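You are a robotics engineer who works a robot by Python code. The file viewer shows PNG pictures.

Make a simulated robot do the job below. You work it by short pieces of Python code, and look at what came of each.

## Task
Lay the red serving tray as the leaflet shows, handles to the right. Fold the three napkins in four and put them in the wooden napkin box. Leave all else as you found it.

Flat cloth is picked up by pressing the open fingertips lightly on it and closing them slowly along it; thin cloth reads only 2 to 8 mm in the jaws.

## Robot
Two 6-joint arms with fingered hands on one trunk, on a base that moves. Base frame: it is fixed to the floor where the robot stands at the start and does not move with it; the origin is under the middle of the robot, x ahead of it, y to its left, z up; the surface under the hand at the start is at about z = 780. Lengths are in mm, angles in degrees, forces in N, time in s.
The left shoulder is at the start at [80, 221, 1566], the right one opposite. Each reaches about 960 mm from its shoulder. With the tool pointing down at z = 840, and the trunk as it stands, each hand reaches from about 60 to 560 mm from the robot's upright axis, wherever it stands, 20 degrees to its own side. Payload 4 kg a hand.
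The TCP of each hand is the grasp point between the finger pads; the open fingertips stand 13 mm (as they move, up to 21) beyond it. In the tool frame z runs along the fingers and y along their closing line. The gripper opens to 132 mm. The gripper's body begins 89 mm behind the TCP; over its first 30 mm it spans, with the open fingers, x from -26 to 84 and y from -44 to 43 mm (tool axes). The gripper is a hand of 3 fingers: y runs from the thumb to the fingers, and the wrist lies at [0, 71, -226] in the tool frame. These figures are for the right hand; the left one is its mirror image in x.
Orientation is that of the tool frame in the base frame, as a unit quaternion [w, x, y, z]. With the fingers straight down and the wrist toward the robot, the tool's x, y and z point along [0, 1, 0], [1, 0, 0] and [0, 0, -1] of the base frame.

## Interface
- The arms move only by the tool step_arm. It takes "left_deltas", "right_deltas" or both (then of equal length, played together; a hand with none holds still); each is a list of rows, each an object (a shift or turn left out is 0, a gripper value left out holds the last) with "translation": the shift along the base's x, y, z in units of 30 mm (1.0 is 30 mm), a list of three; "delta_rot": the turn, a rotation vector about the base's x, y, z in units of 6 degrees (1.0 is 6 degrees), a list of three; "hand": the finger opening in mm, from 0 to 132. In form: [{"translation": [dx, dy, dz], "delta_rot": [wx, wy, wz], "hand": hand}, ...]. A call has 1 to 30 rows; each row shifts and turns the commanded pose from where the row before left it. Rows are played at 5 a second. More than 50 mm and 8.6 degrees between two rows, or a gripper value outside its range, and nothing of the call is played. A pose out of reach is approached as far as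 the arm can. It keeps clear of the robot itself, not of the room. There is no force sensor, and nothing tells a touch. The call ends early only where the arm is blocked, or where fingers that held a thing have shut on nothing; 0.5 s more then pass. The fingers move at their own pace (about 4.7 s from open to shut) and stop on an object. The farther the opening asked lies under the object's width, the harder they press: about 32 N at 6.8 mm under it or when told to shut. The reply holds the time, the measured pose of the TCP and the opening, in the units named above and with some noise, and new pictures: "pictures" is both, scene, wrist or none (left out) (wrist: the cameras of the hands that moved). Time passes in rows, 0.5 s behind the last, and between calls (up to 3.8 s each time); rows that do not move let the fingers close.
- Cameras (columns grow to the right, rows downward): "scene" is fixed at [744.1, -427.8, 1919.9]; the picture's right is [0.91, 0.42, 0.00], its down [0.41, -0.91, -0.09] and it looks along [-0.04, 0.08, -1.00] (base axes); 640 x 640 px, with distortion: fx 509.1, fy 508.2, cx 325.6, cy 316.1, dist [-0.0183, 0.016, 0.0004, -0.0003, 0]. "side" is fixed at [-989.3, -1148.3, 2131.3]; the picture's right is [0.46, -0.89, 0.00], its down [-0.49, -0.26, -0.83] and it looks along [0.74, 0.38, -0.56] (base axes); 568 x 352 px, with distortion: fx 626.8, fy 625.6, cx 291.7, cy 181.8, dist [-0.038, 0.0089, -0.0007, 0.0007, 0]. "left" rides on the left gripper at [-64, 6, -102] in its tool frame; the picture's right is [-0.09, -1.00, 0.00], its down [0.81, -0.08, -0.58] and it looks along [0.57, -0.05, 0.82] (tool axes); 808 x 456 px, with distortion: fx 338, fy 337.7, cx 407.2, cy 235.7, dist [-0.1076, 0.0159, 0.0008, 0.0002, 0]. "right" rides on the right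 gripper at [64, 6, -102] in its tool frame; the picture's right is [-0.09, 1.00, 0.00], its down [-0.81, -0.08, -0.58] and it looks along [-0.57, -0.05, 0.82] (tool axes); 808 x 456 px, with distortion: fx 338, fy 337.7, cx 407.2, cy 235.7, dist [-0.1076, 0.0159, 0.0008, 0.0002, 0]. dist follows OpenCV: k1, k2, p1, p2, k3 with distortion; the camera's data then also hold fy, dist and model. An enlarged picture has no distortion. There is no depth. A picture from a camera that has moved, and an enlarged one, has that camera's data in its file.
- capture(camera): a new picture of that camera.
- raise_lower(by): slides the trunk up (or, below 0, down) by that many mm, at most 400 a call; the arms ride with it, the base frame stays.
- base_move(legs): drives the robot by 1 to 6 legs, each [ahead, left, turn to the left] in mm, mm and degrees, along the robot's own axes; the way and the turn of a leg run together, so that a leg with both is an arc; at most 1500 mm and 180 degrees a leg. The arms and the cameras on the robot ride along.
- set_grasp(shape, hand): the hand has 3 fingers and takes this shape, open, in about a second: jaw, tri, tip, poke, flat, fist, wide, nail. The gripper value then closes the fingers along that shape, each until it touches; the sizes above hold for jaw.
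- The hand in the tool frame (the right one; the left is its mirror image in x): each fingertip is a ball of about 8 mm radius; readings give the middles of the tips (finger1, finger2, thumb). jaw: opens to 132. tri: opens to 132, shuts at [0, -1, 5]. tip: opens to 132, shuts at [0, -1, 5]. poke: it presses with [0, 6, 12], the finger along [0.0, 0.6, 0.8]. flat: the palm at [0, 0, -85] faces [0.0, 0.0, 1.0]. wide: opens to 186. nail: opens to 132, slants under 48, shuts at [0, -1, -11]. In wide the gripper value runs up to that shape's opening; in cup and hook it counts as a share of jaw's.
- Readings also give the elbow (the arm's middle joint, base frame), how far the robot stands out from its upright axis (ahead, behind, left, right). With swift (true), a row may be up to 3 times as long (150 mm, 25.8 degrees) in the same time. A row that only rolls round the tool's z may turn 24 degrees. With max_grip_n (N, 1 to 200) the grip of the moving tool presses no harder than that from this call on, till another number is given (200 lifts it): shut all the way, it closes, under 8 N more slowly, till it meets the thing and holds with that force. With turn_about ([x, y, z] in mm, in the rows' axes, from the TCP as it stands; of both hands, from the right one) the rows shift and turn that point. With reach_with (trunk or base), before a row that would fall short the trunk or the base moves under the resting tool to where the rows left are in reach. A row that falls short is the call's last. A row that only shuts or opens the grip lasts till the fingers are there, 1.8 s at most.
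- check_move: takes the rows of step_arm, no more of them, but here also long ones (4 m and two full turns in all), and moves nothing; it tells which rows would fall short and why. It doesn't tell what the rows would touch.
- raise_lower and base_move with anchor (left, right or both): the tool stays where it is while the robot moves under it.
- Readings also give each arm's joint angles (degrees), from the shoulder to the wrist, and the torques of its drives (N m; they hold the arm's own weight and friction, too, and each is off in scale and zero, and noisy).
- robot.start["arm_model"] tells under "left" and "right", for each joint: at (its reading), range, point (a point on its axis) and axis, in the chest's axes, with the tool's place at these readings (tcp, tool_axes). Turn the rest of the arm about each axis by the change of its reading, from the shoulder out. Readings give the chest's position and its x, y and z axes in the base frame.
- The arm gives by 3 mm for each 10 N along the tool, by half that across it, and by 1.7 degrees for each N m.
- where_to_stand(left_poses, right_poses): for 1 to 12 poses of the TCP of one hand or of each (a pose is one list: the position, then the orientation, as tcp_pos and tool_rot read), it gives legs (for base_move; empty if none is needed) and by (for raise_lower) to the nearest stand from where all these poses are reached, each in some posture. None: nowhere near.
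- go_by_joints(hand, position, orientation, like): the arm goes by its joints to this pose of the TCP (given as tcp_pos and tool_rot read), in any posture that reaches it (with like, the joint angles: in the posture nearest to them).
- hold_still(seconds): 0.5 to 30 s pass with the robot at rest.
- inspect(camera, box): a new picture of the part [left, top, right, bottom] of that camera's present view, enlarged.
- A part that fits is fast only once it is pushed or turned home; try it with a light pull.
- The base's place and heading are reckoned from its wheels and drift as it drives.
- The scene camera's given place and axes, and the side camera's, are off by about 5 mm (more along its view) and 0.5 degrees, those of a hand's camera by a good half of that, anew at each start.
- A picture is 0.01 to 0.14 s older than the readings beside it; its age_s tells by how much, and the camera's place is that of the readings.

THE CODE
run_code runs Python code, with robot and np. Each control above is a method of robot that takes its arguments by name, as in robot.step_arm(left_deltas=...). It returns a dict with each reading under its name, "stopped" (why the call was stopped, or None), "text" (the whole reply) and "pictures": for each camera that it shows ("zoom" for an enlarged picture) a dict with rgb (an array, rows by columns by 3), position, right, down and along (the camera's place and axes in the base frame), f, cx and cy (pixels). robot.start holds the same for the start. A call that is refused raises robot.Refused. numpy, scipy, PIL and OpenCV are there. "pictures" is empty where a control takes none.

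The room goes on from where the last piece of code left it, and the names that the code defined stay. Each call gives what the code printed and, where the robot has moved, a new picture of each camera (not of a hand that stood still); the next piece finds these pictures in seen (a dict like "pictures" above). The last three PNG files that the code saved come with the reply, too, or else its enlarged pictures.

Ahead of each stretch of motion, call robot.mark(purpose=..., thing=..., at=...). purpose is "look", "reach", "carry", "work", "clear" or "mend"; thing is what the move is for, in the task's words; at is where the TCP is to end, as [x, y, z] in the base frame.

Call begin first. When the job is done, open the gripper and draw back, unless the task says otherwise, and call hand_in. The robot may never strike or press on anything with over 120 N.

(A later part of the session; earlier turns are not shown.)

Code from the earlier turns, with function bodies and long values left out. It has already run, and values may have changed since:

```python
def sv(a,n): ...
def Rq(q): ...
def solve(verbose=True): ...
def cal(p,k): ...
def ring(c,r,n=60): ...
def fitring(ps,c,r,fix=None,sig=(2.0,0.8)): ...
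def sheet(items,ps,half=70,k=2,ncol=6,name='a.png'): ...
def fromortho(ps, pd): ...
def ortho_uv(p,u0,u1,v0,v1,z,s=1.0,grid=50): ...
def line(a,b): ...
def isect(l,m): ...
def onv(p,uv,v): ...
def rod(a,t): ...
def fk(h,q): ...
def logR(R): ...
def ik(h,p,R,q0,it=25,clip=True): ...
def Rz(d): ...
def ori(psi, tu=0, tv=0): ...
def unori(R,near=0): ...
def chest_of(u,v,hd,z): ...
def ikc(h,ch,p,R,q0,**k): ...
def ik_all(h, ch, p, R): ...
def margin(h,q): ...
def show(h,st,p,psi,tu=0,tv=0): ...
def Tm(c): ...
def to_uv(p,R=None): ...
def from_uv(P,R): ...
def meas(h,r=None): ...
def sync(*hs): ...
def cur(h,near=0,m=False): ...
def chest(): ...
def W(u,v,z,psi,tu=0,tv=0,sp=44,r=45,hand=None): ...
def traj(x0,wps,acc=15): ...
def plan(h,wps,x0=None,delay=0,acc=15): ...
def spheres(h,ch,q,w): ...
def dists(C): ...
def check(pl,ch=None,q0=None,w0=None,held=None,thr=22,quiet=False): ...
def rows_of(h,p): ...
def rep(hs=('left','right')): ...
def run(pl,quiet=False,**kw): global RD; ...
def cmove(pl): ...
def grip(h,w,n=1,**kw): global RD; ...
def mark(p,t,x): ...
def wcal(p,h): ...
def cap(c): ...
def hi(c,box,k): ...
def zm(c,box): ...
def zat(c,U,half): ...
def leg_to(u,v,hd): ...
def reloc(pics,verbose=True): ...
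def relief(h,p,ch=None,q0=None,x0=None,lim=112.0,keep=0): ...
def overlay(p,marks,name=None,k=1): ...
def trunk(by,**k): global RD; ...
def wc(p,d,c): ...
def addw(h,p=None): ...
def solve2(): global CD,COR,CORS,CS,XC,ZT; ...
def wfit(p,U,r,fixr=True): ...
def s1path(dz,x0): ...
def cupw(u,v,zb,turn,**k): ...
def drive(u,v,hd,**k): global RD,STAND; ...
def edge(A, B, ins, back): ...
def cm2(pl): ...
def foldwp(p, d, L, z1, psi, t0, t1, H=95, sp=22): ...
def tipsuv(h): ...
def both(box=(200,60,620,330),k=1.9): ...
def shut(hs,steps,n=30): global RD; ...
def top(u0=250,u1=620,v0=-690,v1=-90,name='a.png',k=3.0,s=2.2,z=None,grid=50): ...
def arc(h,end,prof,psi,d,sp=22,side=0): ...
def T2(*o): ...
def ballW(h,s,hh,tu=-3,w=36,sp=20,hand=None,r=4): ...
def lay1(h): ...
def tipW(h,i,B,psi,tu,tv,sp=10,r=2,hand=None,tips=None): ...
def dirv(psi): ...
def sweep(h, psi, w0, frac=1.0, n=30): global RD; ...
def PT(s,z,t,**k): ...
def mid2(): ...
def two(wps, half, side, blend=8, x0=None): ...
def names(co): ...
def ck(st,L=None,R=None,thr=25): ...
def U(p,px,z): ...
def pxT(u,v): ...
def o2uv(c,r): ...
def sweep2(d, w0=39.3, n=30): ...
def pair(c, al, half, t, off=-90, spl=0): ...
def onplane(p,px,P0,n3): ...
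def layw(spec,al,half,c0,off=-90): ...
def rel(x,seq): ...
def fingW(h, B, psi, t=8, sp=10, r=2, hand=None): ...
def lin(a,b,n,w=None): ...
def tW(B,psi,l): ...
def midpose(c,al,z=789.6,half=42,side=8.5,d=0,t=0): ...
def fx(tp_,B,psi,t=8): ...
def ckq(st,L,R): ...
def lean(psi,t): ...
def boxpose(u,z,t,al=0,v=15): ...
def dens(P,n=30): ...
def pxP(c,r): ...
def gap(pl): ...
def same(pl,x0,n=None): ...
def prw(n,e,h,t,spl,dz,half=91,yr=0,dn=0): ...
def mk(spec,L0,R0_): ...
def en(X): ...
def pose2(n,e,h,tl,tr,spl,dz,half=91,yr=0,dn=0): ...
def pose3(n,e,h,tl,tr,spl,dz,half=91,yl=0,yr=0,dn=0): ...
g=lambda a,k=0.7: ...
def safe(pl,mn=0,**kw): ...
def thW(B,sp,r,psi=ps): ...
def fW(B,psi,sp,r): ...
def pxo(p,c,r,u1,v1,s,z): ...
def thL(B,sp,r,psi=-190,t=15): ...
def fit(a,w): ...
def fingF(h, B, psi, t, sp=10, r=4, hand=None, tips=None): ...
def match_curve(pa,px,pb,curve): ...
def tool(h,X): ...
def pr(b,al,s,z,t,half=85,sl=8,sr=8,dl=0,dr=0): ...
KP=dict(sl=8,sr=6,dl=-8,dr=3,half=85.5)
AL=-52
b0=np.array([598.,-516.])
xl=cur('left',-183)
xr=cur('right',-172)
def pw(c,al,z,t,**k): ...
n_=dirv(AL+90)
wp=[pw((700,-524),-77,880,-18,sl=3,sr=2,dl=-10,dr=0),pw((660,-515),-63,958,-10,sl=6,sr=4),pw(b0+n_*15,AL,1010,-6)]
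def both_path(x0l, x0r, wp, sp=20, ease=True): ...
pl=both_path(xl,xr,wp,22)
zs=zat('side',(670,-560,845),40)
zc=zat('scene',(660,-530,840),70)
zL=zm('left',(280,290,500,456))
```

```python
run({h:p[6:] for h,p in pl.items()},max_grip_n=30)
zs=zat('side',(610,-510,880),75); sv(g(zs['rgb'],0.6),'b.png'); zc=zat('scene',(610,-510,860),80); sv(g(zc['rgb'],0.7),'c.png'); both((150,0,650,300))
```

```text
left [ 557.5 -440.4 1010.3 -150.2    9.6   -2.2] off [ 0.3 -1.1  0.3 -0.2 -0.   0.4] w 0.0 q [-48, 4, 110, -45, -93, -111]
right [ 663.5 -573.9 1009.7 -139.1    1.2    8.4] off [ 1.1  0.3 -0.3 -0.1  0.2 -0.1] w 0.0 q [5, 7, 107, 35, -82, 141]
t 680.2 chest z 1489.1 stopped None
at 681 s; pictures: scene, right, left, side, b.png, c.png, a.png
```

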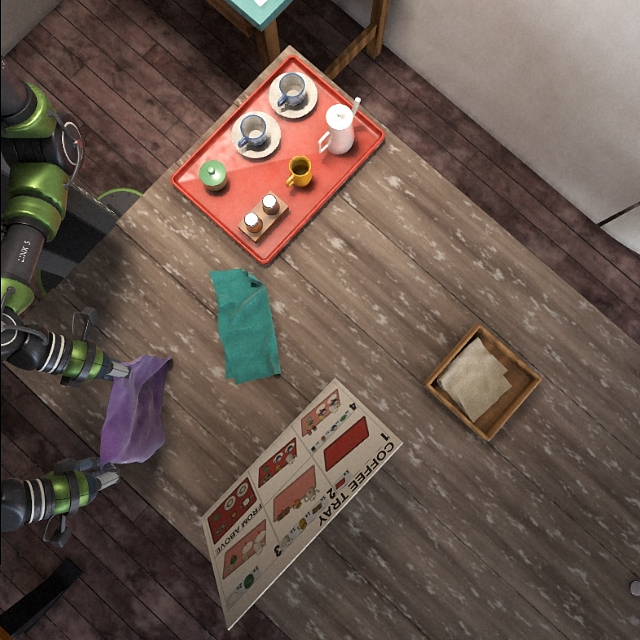

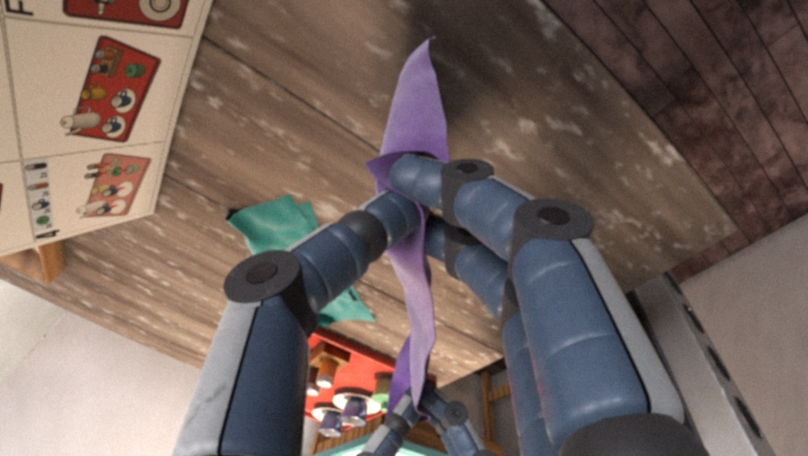

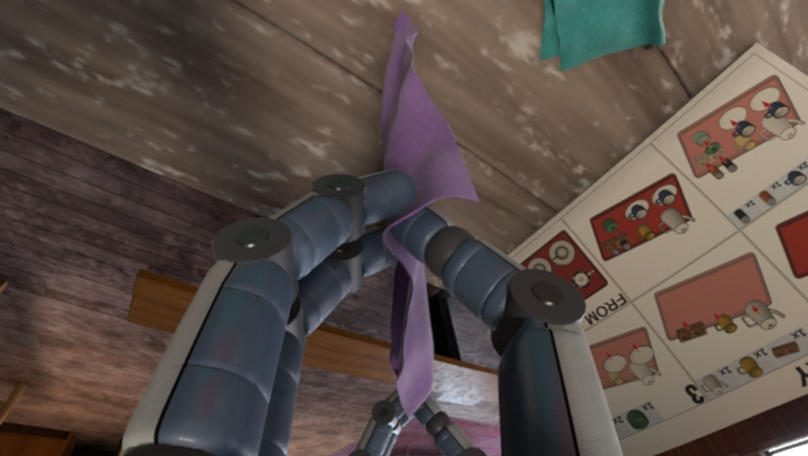

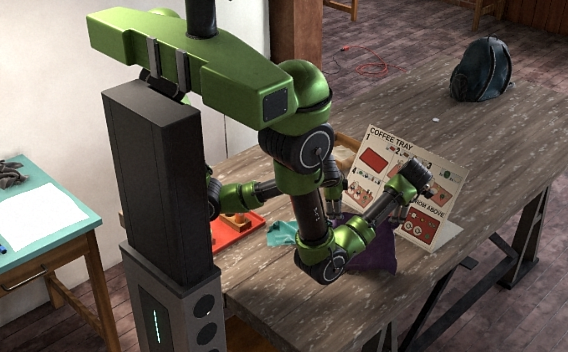

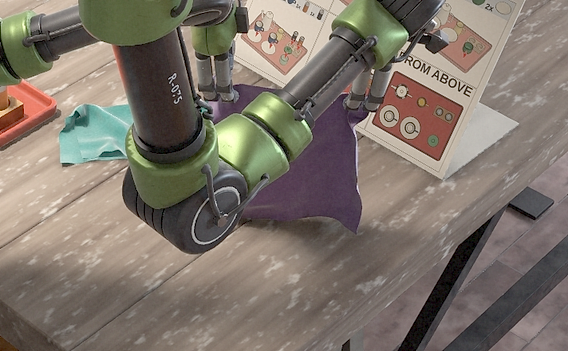

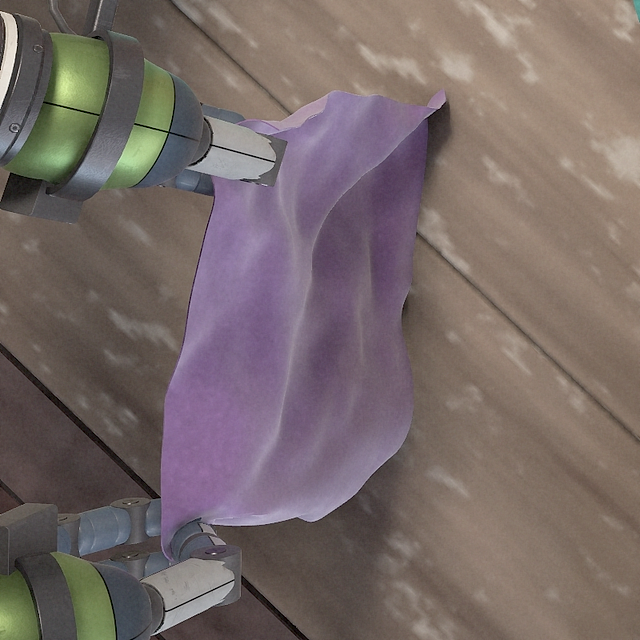

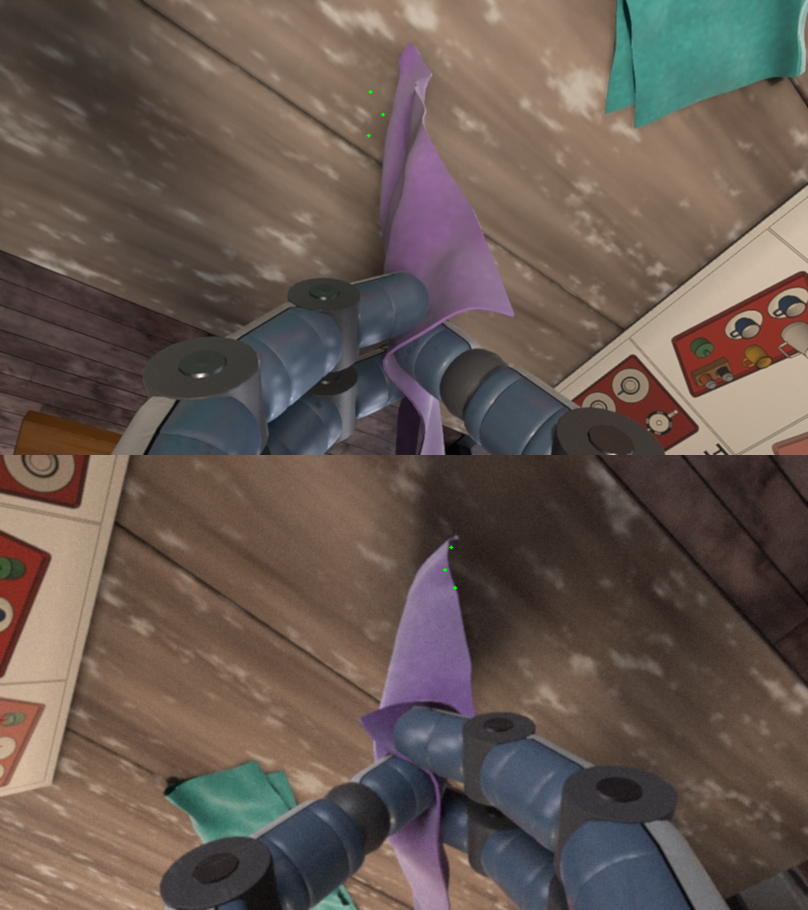

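```python
zL=zm('left',(350,0,470,90)); zR=zm('right',(370,15,490,105)); zc2=zat('scene',(545,-415,790),16); zs2=zat('side',(655,-590,795),20)
sv(np.vstack([g(zL['rgb']),g(zR['rgb'])]),'a.png'); sv(g(zc2['rgb']),'b.png'); sv(g(zs2['rgb'],0.55),'c.png')
print(U(zc,(443,90),785),U(zs,(358,234),783),U(zc,(407,305),783),U(zc,(410,430),790))
```

```text
[ 557.2 -395.2  785. ] [ 677.3 -589.4  783. ] [ 623.5 -495.6  783. ] [ 672.5 -542.   790. ]
at 685 s; pictures: a.png, b.png, c.png
```

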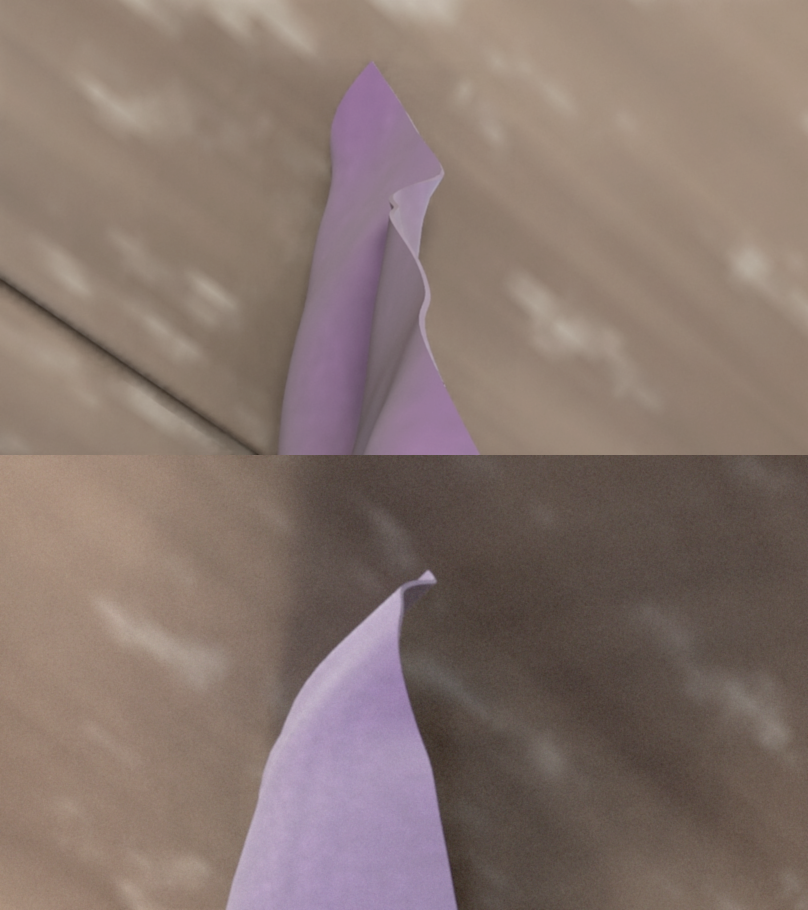

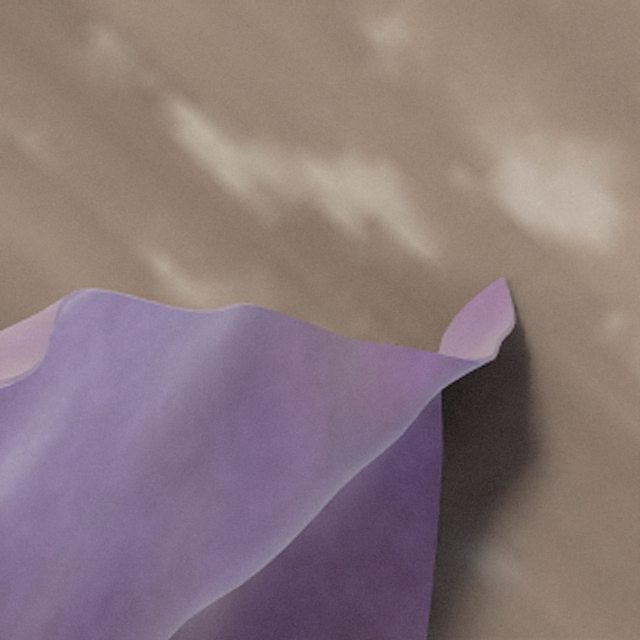

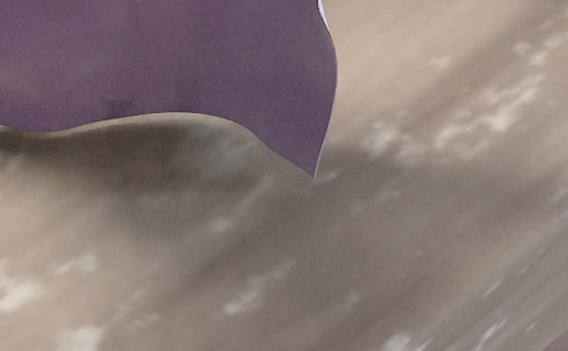

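```python
print('Dc',T2((zL,(372,61)),(zc2,(503,277))),'C',T2((zs2,(315,178)),(zR,(430,117))))
xl=cur('left',-150); xr=cur('right',-139)
wp=[pr(b0,AL,s,z,t,**KP) for s,z,t in ((-5,1020,-6),(-28,1019,-5),(-18,1008,-3),(4,992,0),(48,957,3),(100,918,4),(148,888,2))]
pl=both_path(xl,xr,wp,17); print(gap(pl)); safe(pl,25); cm2(pl)
print([(int((x[:2]+y[:2]-2*b0)@n_/2),int(x[2])) for (x,_),(y,_) in zip(pl['left'],pl['right'])])
```

```text
Dc (array([ 556. , -396.1,  781. ]), [0.8, 0.8]) C (array([ 671.4, -591.2,  788.1]), [0.3, 0.3])
[170, 170, 171, 171, 170, 170, 170, 171, 170, 171, 170, 171, 170, 171, 170, 170, 170, 170]
left rows 18 ik err 0.0 margin 17 @3 [-53, 5, 111, -45, -98, -108] max step 3 end [-26, 9, 85, -30, -67, -116]
right rows 18 ik err 0.0 margin 28 @3 [9, 4, 112, 36, -87, 140] max step 5 end [-6, 27, 59, 29, -59, 139]
  near: {} arms (60, 'wrist', 'fore', 3)
every row is in reach
left fingertips at the last pose, as now bent (base frame): [[528.0, -526.0, 882.0], [533.0, -549.0, 885.0], [538.0, -535.0, 884.0]]
right fingertips at the last pose, as now bent (base frame): [[599.0, -705.0, 881.0], [588.0, -684.0, 883.0], [599.0, -693.0, 884.0]]
[(10, 1013), (0, 1019), (-19, 1019), (-25, 1016), (-12, 1003), (0, 994), (13, 984), (26, 974), (39, 963), (52, 953), (65, 943), (78, 933), (91, 924), (104, 914), (118, 905), (132, 897), (143, 890), (147, 888)]
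at 688 s; pictures: scene, side
```

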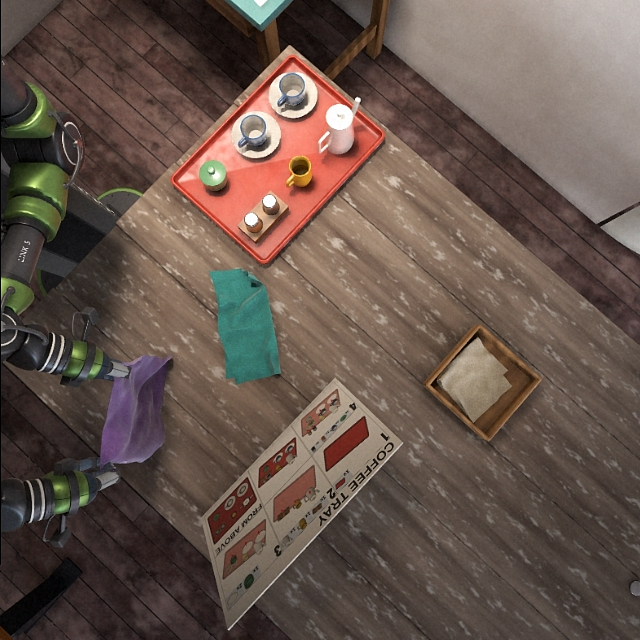

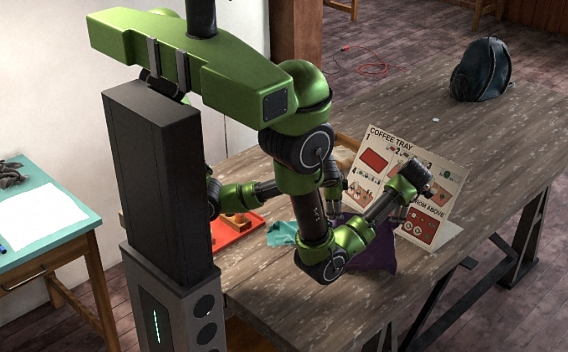

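```python
wp=[pr(b0,AL,s,z,t,**KP) for s,z,t in ((-8,1021,-6),(-36,1020,-4),(-20,1010,-2),(10,996,0),(48,968,3),(100,923,4),(146,888,2))]
pl=both_path(xl,xr,wp,17); safe(pl,25)
print([(int((x[:2]+y[:2]-2*b0)@n_/2),int(x[2])) for (x,_),(y,_) in zip(pl['left'],pl['right'])])
mark('work','purple napkin',np.r_[b0+n_*146,888])
run({h:p[:11] for h,p in pl.items()},max_grip_n=30)
zs=zat('side',(610,-510,830),60); sv(g(zs['rgb'],0.6),'b.png'); zc=zat('scene',(620,-500,840),80); sv(g(zc['rgb'],0.7),'c.png'); both((150,0,650,300))
```

```text
left rows 19 ik err 0.0 margin 16 @3 [-54, 5, 111, -45, -99, -108] max step 3 end [-26, 9, 86, -30, -67, -116]
right rows 19 ik err 0.0 margin 26 @3 [10, 4, 113, 36, -89, 140] max step 5 end [-6, 27, 59, 29, -59, 139]
  near: {} arms (59, 'wrist', 'fore', 3)
[(10, 1013), (0, 1019), (-18, 1020), (-35, 1020), (-26, 1013), (-10, 1005), (4, 998), (18, 990), (31, 981), (44, 971), (56, 960), (68, 950), (81, 939), (93, 928), (105, 918), (118, 908), (131, 898), (141, 891), (145, 888)]
left [ 589.6 -414.4  961.  -149.8    2.5   -8. ] off [-0.5 -0.7  0.2  0.2  0.2  0.3] w 0.0 q [-37, 5, 103, -32, -85, -113]
right [ 696.6 -548.3  959.9 -139.1   -6.1    3. ] off [ 1.3  0.2 -0.9 -0.1  0.2  0.2] w 0.0 q [-1, 14, 91, 28, -79, 143]
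t 691.4 chest z 1489.1 stopped None
at 692 s; pictures: scene, right, left, side, b.png, c.png, a.png
```

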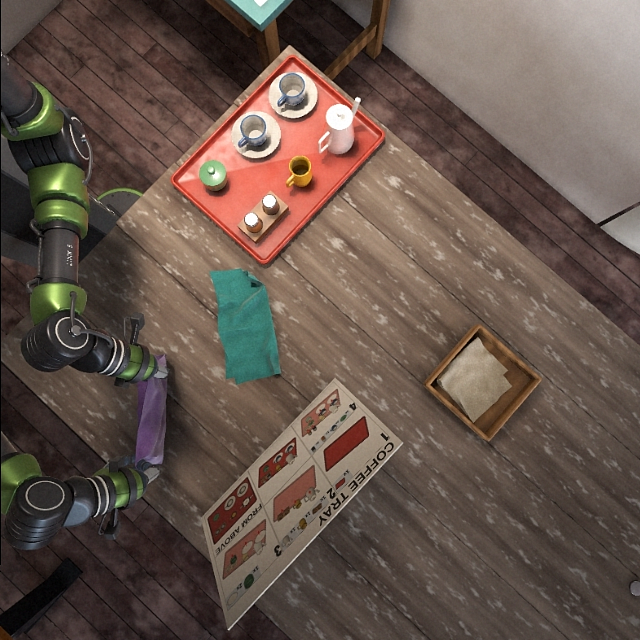

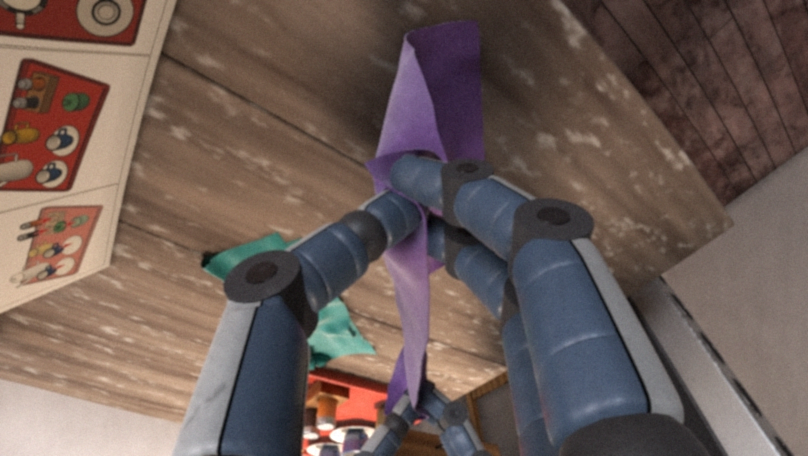

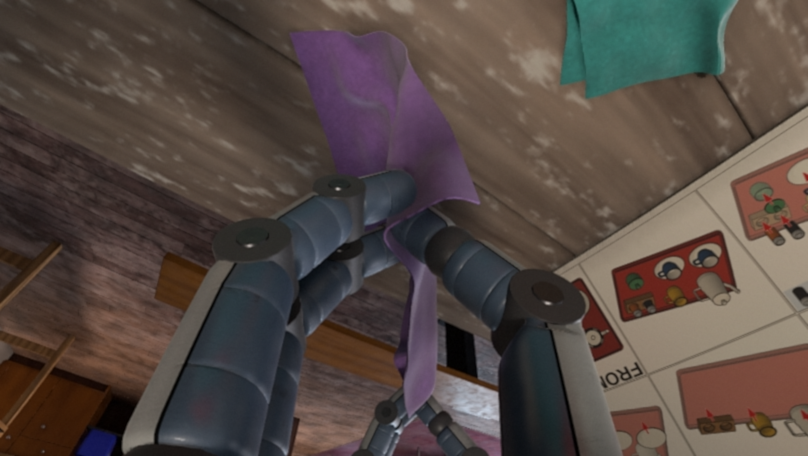

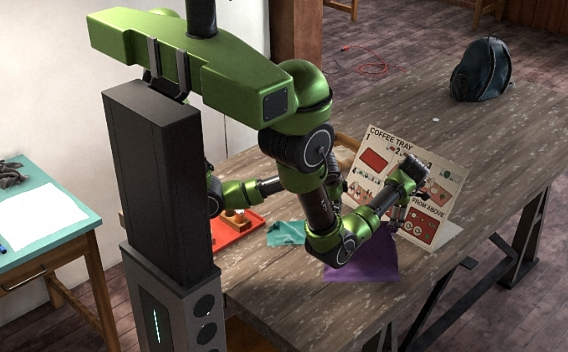

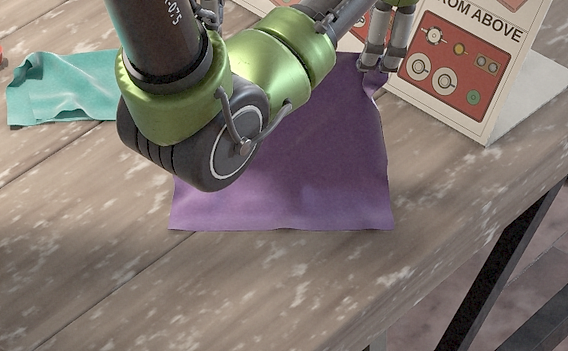

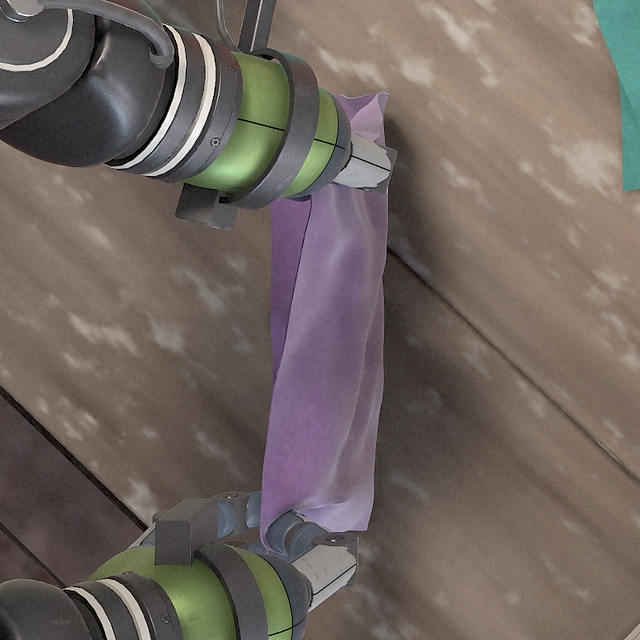

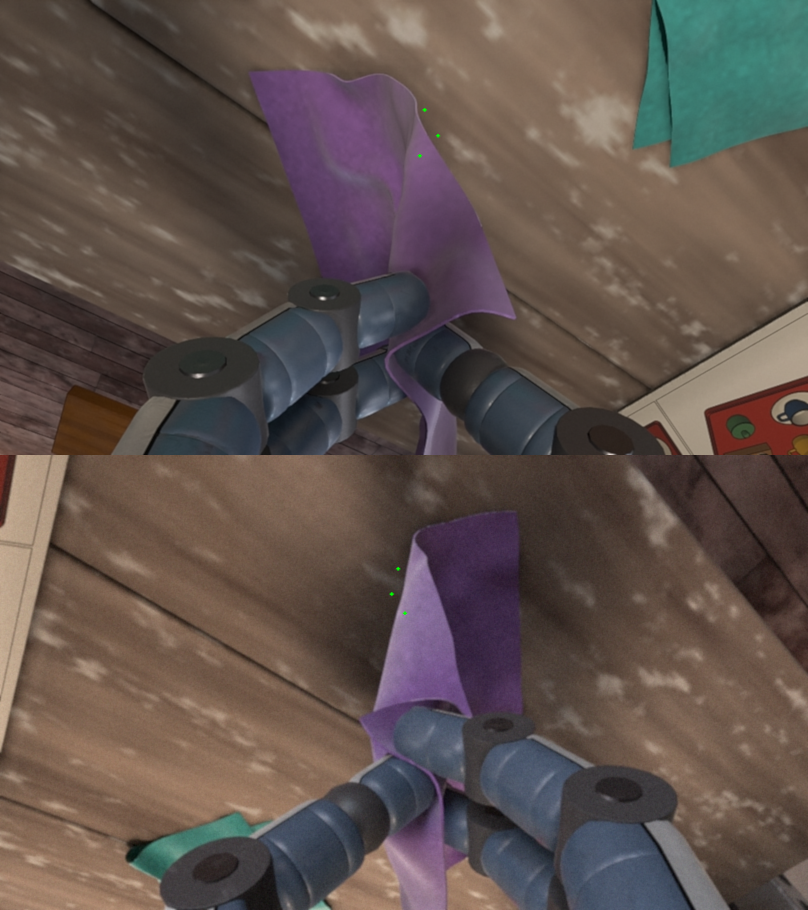

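```python
e_=dirv(AL)
def se(P): P=np.array(P)[:2]-b0; return (round(P@n_,1),round(P@e_,1))
for px in ((167,229),(395,229)): X=U(zs,px,783); print(X,se(X))
run({h:p[11:] for h,p in pl.items()},max_grip_n=30)
zs=zat('side',(630,-490,810),60); sv(g(zs['rgb'],0.6),'b.png'); p=top(470,830,-680,-300,'c.png',k=4,s=2.3); both((100,0,650,330))
```

```text
[ 498.8 -440.9  783. ] (np.float64(-31.9), np.float64(-120.3))
[ 669.6 -615.5  783. ] (np.float64(-4.8), np.float64(122.5))
left [ 660.6 -359.9  888.  -150.2    3.3   -7.6] off [ 0.2 -1.1  0.  -0.2 -0.1 -0.1] w 0.0 q [-26, 8, 87, -30, -68, -116]
right [ 766.1 -493.1  887.  -139.1   -5.3    3.5] off [ 0.4  0.3 -1.  -0.1 -0.1 -0. ] w 0.0 q [-6, 26, 61, 29, -60, 139]
t 697.8 chest z 1489.1 stopped None
at 699 s; pictures: scene, right, left, side, b.png, c.png, a.png
```

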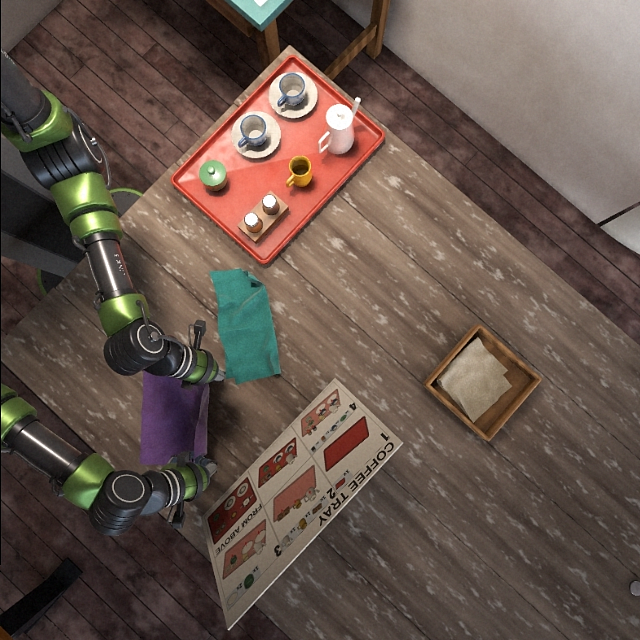

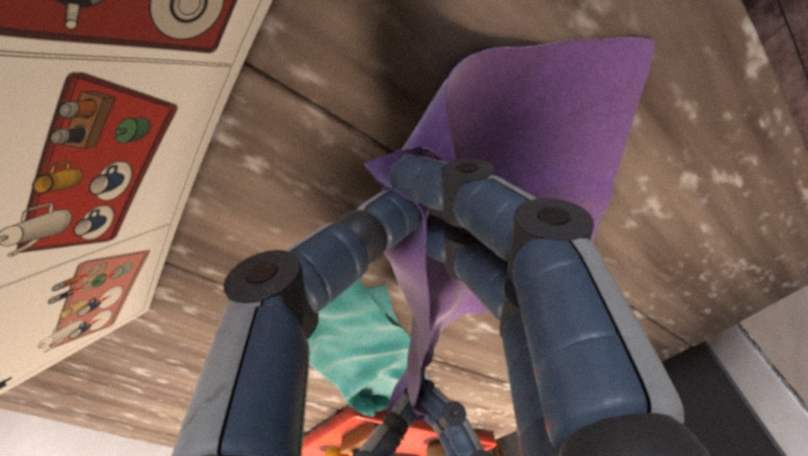

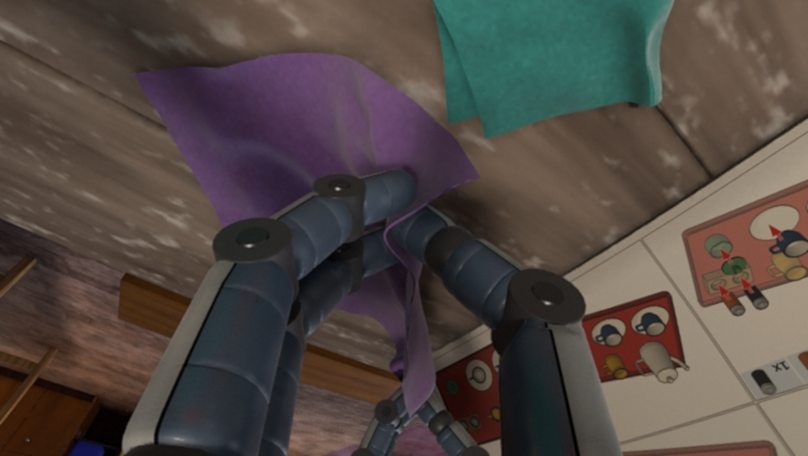

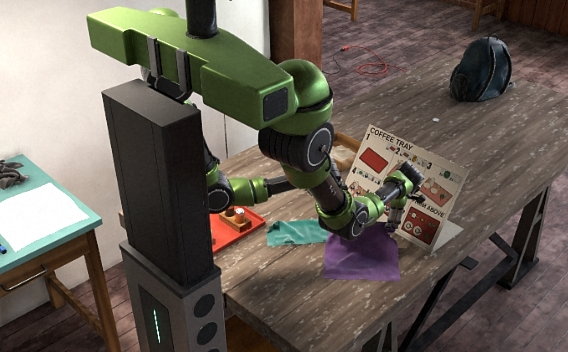

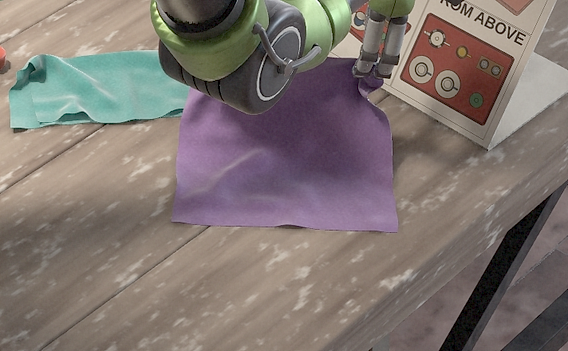

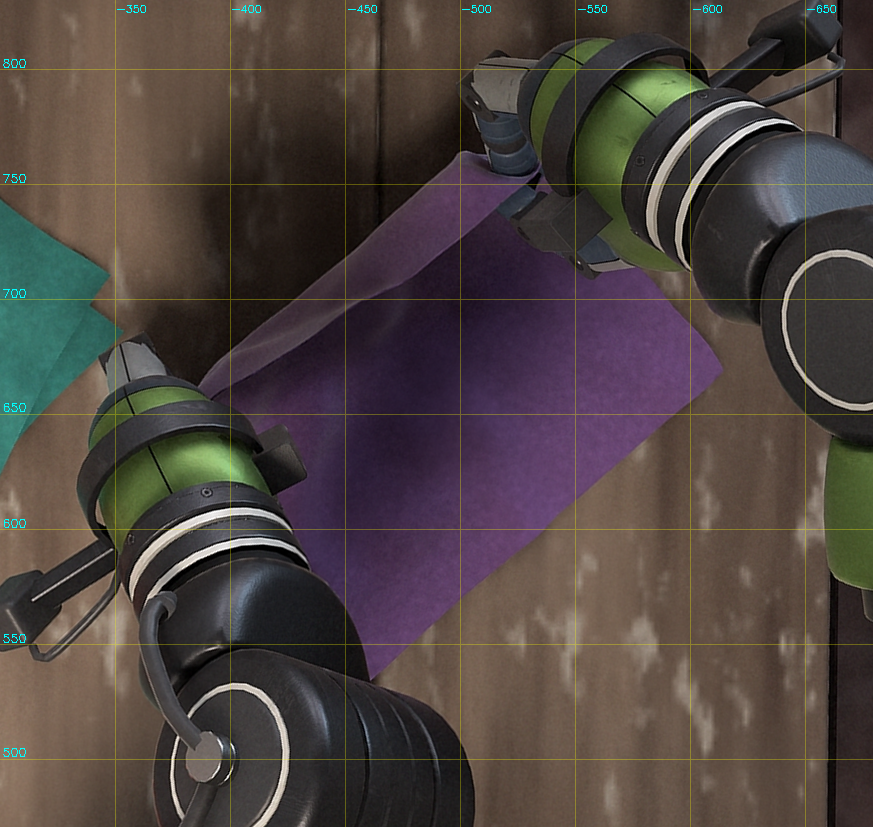

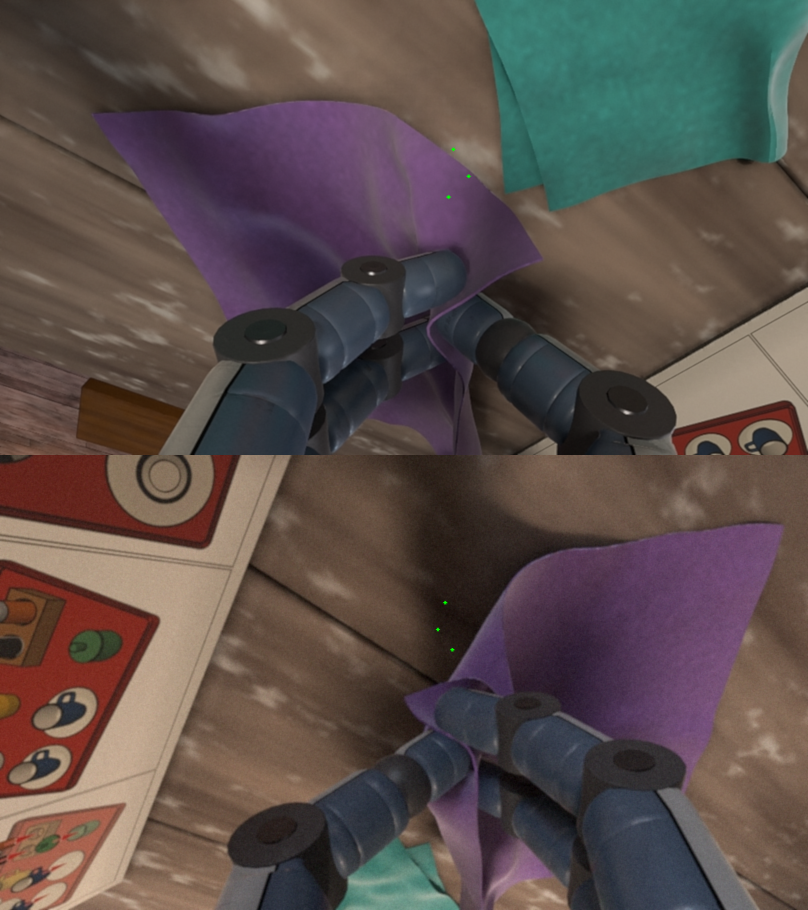

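```python
zL=zm('left',(100,40,220,108)); 
Dc=U(zs,(172,221),783); Cc=U(zs,(398,232),783); print(Dc,Cc)
pL=seen['left']; pR=seen['right']
print(U(pL,(136,73),783),U(pR,(655,39),783))
b1=(Dc[:2]+Cc[:2])/2; A1=np.degrees(np.arctan2(*(Cc-Dc)[1::-1])); print(b1,A1,np.linalg.norm(Cc-Dc))
n1=dirv(A1+90); e1=dirv(A1)
def se(P): P=np.array(P)[:2]-b1; return (float(round(P@n1,1)),float(round(P@e1,1)))
print(se(cur('left')),se(cur('right')))
xl=cur('left',-150); xr=cur('right',-139)
KP2=dict(sl=9,sr=5,dl=-10,dr=1,half=85.5)
spec=((120,891,-5),(80,881,-12),(48,859,-19),(25,831,-25),(12,807,-28))
wp=[pr(b1,A1,s,z,t,**KP2) for s,z,t in spec]
pl=both_path(xl,xr,wp,15); print(gap(pl)); check(pl); cm2(pl)
L,R=pr(b1,A1,-22,815,-28,**KP2); print(ckq((116.7,-394,0,1489),L,R))
```

```text
[ 513.2 -431.2  783. ] [ 669.6 -615.7  783. ]
[ 515.1 -435.5  783. ] [ 678.6 -612.8  783. ]
[ 591.4 -523.5] -49.71217301530892 241.87023380316978
(159.1, -81.0) (152.3, 89.8)
[170, 171, 171, 170, 170, 170, 171, 171, 171, 171, 171, 171, 171, 171, 171]
left rows 15 ik err 0.0 margin 33 @14 [-61, 9, 60, -71, -82, -67] max step 5 end [-61, 9, 60, -71, -82, -67]
right rows 15 ik err 0.0 margin 34 @0 [-6, 26, 62, 30, -60, 138] max step 6 end [15, 1, 71, 76, -55, 87]
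  near: {'l:table': (8, 'tip', 14), 'r:table': (8, 'tip', 14)} arms (29, 'wrist', 'fore', 14)
every row is in reach
left fingertips at the last pose, as now bent (base frame): [[392.0, -580.0, 800.0], [397.0, -603.0, 802.0], [401.0, -590.0, 806.0]]
right fingertips at the last pose, as now bent (base frame): [[469.0, -757.0, 800.0], [459.0, -736.0, 800.0], [468.0, -745.0, 805.0]]
L[-66, 10, 61, -69, -87, -66] m28 R[20, -3, 76, 74, -60, 88] m55 {} arms (14, 'wrist', 'fore', 0)
at 703 s; pictures: scene, side, 1297_zoom.png
```

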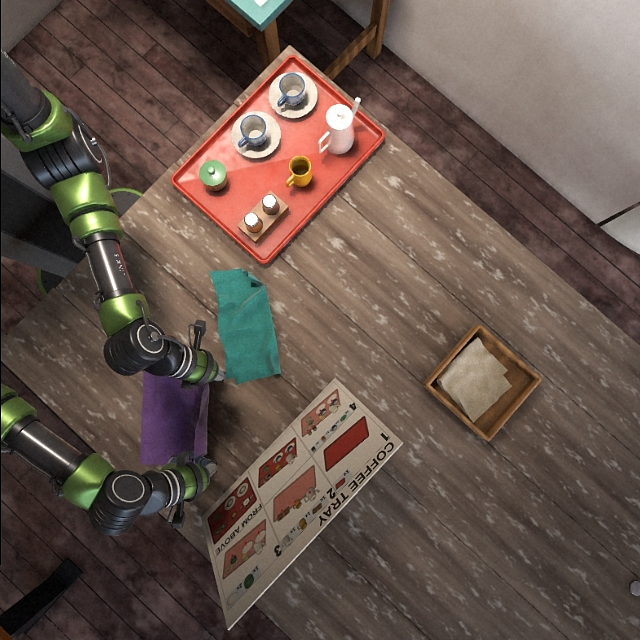

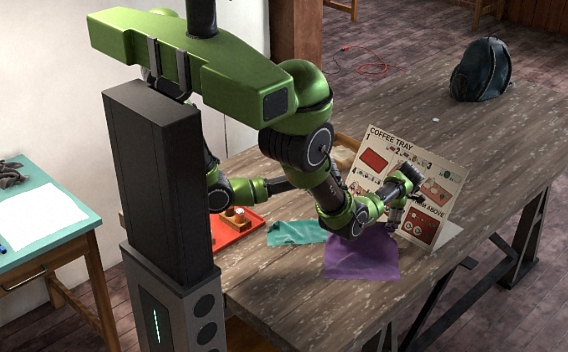

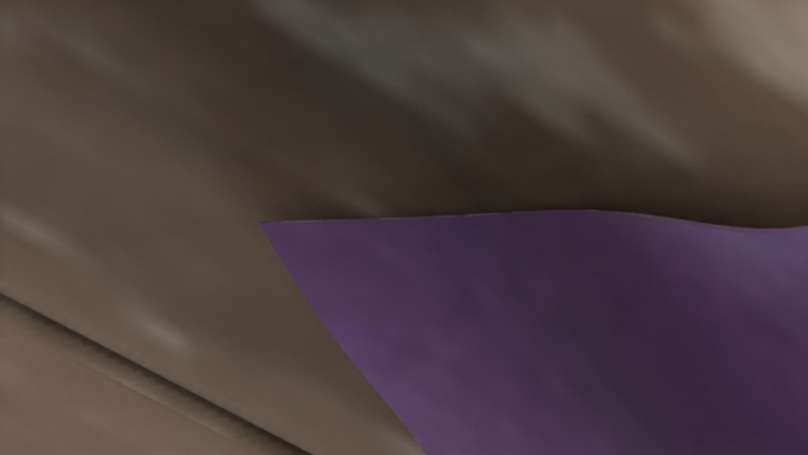

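```python
Dc=np.array([514.5,-434]); Cc=np.array([675,-614.]); b1=(Dc+Cc)/2; A1=np.degrees(np.arctan2(*(Cc-Dc)[1::-1])); n1=dirv(A1+90); e1=dirv(A1); print(b1,A1)
KP2=dict(sl=10,sr=6,dl=-11,dr=1,half=86)
spec=((120,891,-5),(80,881,-12),(48,859,-19),(22,827,-26))
wp=[pr(b1,A1,s,z,t,**KP2) for s,z,t in spec]
pl=both_path(xl,xr,wp,15); safe(pl,25)
mark('work','purple napkin',np.r_[b1+n1*12,807]); run(pl,max_grip_n=30)
zs=zat('side',(620,-500,800),45); sv(g(zs['rgb'],0.6),'b.png'); p=top(470,830,-680,-300,'c.png',k=4,s=2.3); both((200,20,700,320))
```

```text
[ 594.8 -524. ] -48.27767595219028
left rows 13 ik err 0.0 margin 34 @12 [-59, 7, 68, -69, -81, -72] max step 4 end [-59, 7, 68, -69, -81, -72]
right rows 13 ik err 0.0 margin 34 @0 [-6, 26, 62, 30, -60, 138] max step 6 end [13, 3, 73, 71, -57, 94]
  near: {} arms (31, 'wrist', 'fore', 12)
left [ 554.1 -446.1  827.5 -149.5   25.9    9.6] off [ 0.2 -0.9  0.5 -0.2 -0.2 -0.2] w 0.0 q [-59, 6, 68, -69, -81, -72]
right [ 668.7 -573.7  826.2 -137.4   15.3   21.7] off [ 0.3 -0.1 -0.8 -0.1 -0.1 -0.1] w 0.0 q [13, 2, 74, 70, -56, 95]
t 705.9 chest z 1489.1 stopped None
at 707 s; pictures: scene, right, left, side, b.png, c.png, a.png
```

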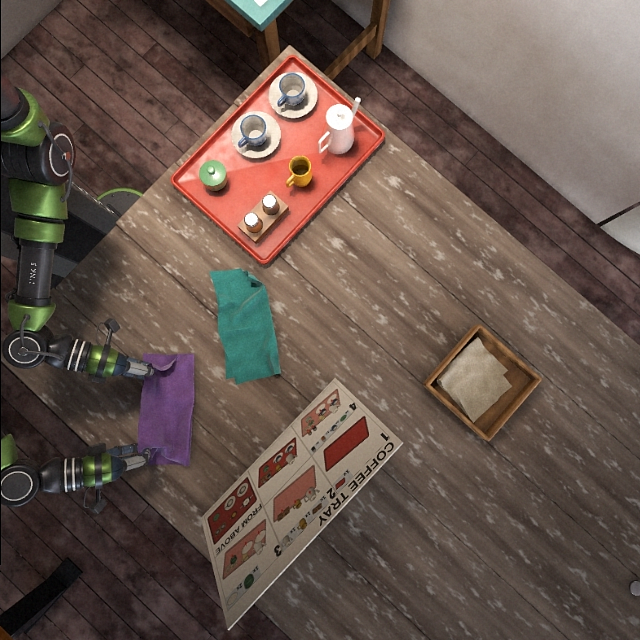

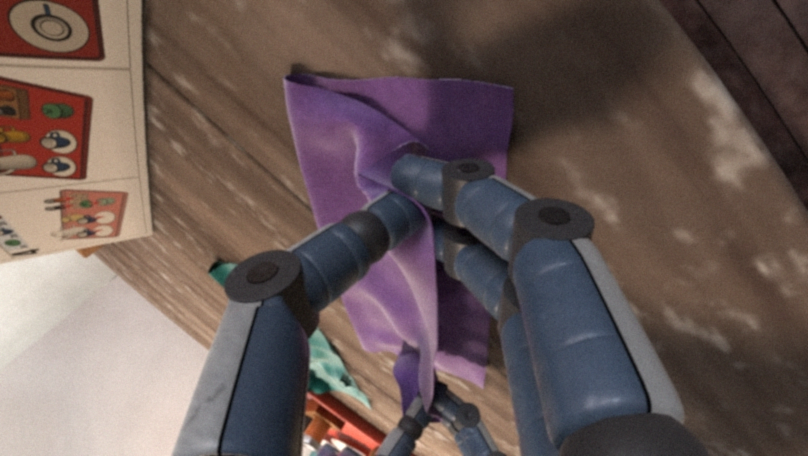

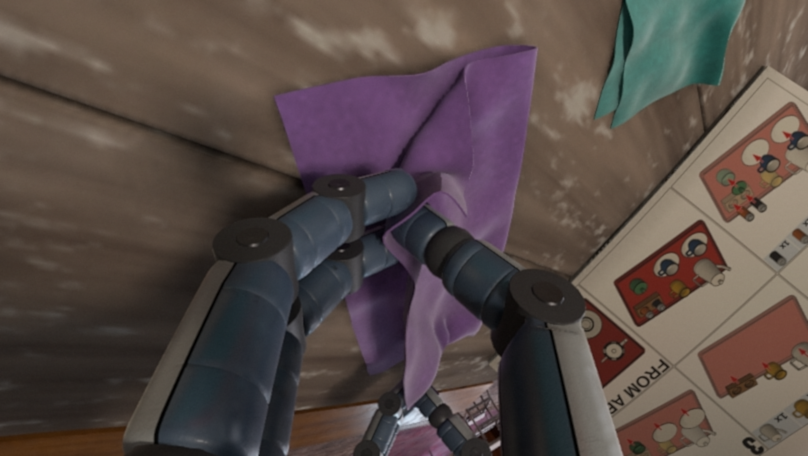

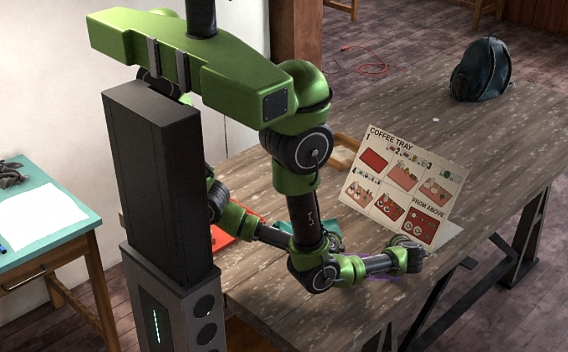

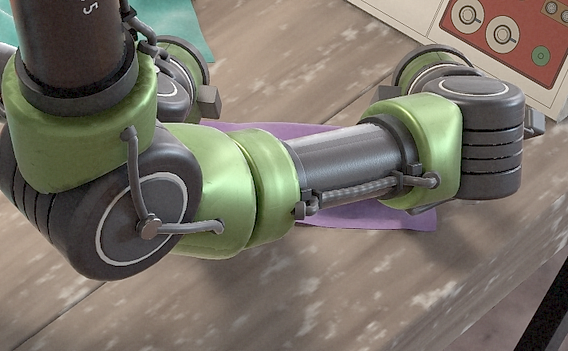

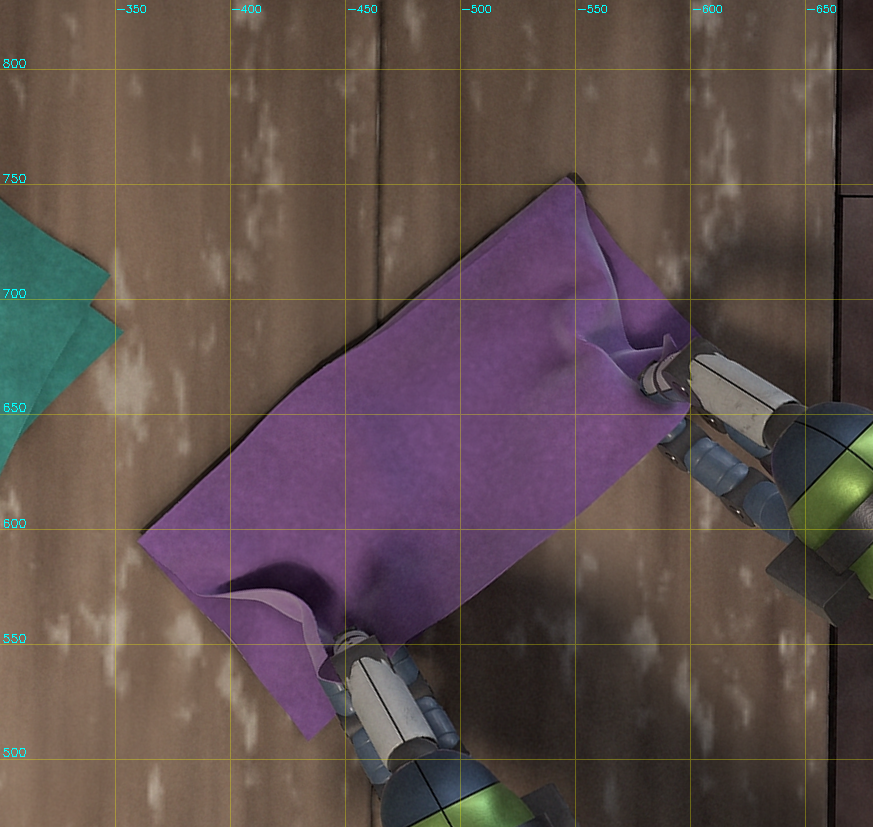

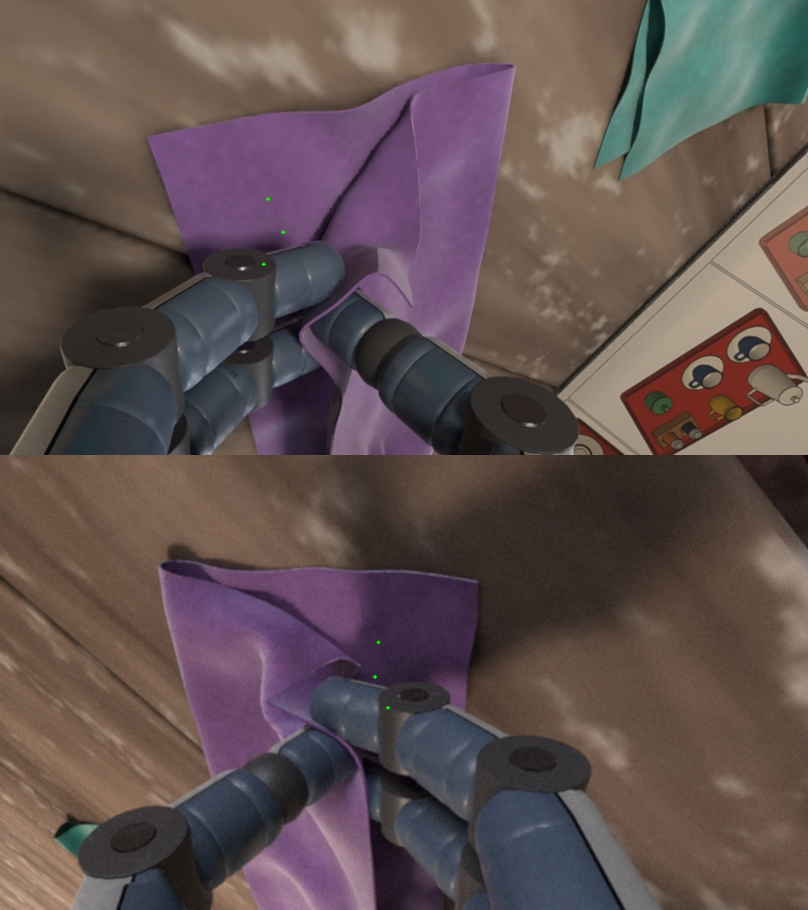

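```python
pL=seen['left']; pR=seen['right']
for nm,p_,px,z in (('Dc',pL,(275,96),783),('Fn',pL,(536,47),788),('C',pR,(513,87),783),('Ff',pR,(285,78),792),('C by L',pL,(369,374),783),('Dc by R',pR,(484,387),783)):
    X=U(p_,px,z); print(nm,X,se(X))
print('scene', se((508,-435)),se((596,-360)),se((753,-546)),se((668,-433)))
print([se(t) for t in tipsuv('left')],[se(t) for t in tipsuv('right')])
zc=zat('scene',(560,-420,810),24); zc2=zat('scene',(690,-570,810),24); sv(np.hstack([g(zc['rgb']),g(zc2['rgb'])]),'a.png')
```

```text
Dc [ 513.7 -437.1  783. ] (-2.7, -118.8)
Fn [ 601.3 -361.2  788. ] (113.2, -117.2)
C [ 676.8 -614.6  783. ] (0.9, 122.2)
Ff [ 752.6 -550.9  792. ] (99.9, 125.1)
C by L [ 672.2 -613.4  783. ] (-1.7, 118.3)
Dc by R [ 518. -441.  783.] (-2.0, -113.0)
scene (-5.5, -124.2) (110.1, -121.6) (103.5, 121.7) (115.2, -19.2)
[(23.6, -96.8), (18.0, -73.5), (26.9, -83.5)] [(23.5, 97.8), (20.9, 74.1), (25.3, 85.5)]
at 709 s; pictures: a.png
```

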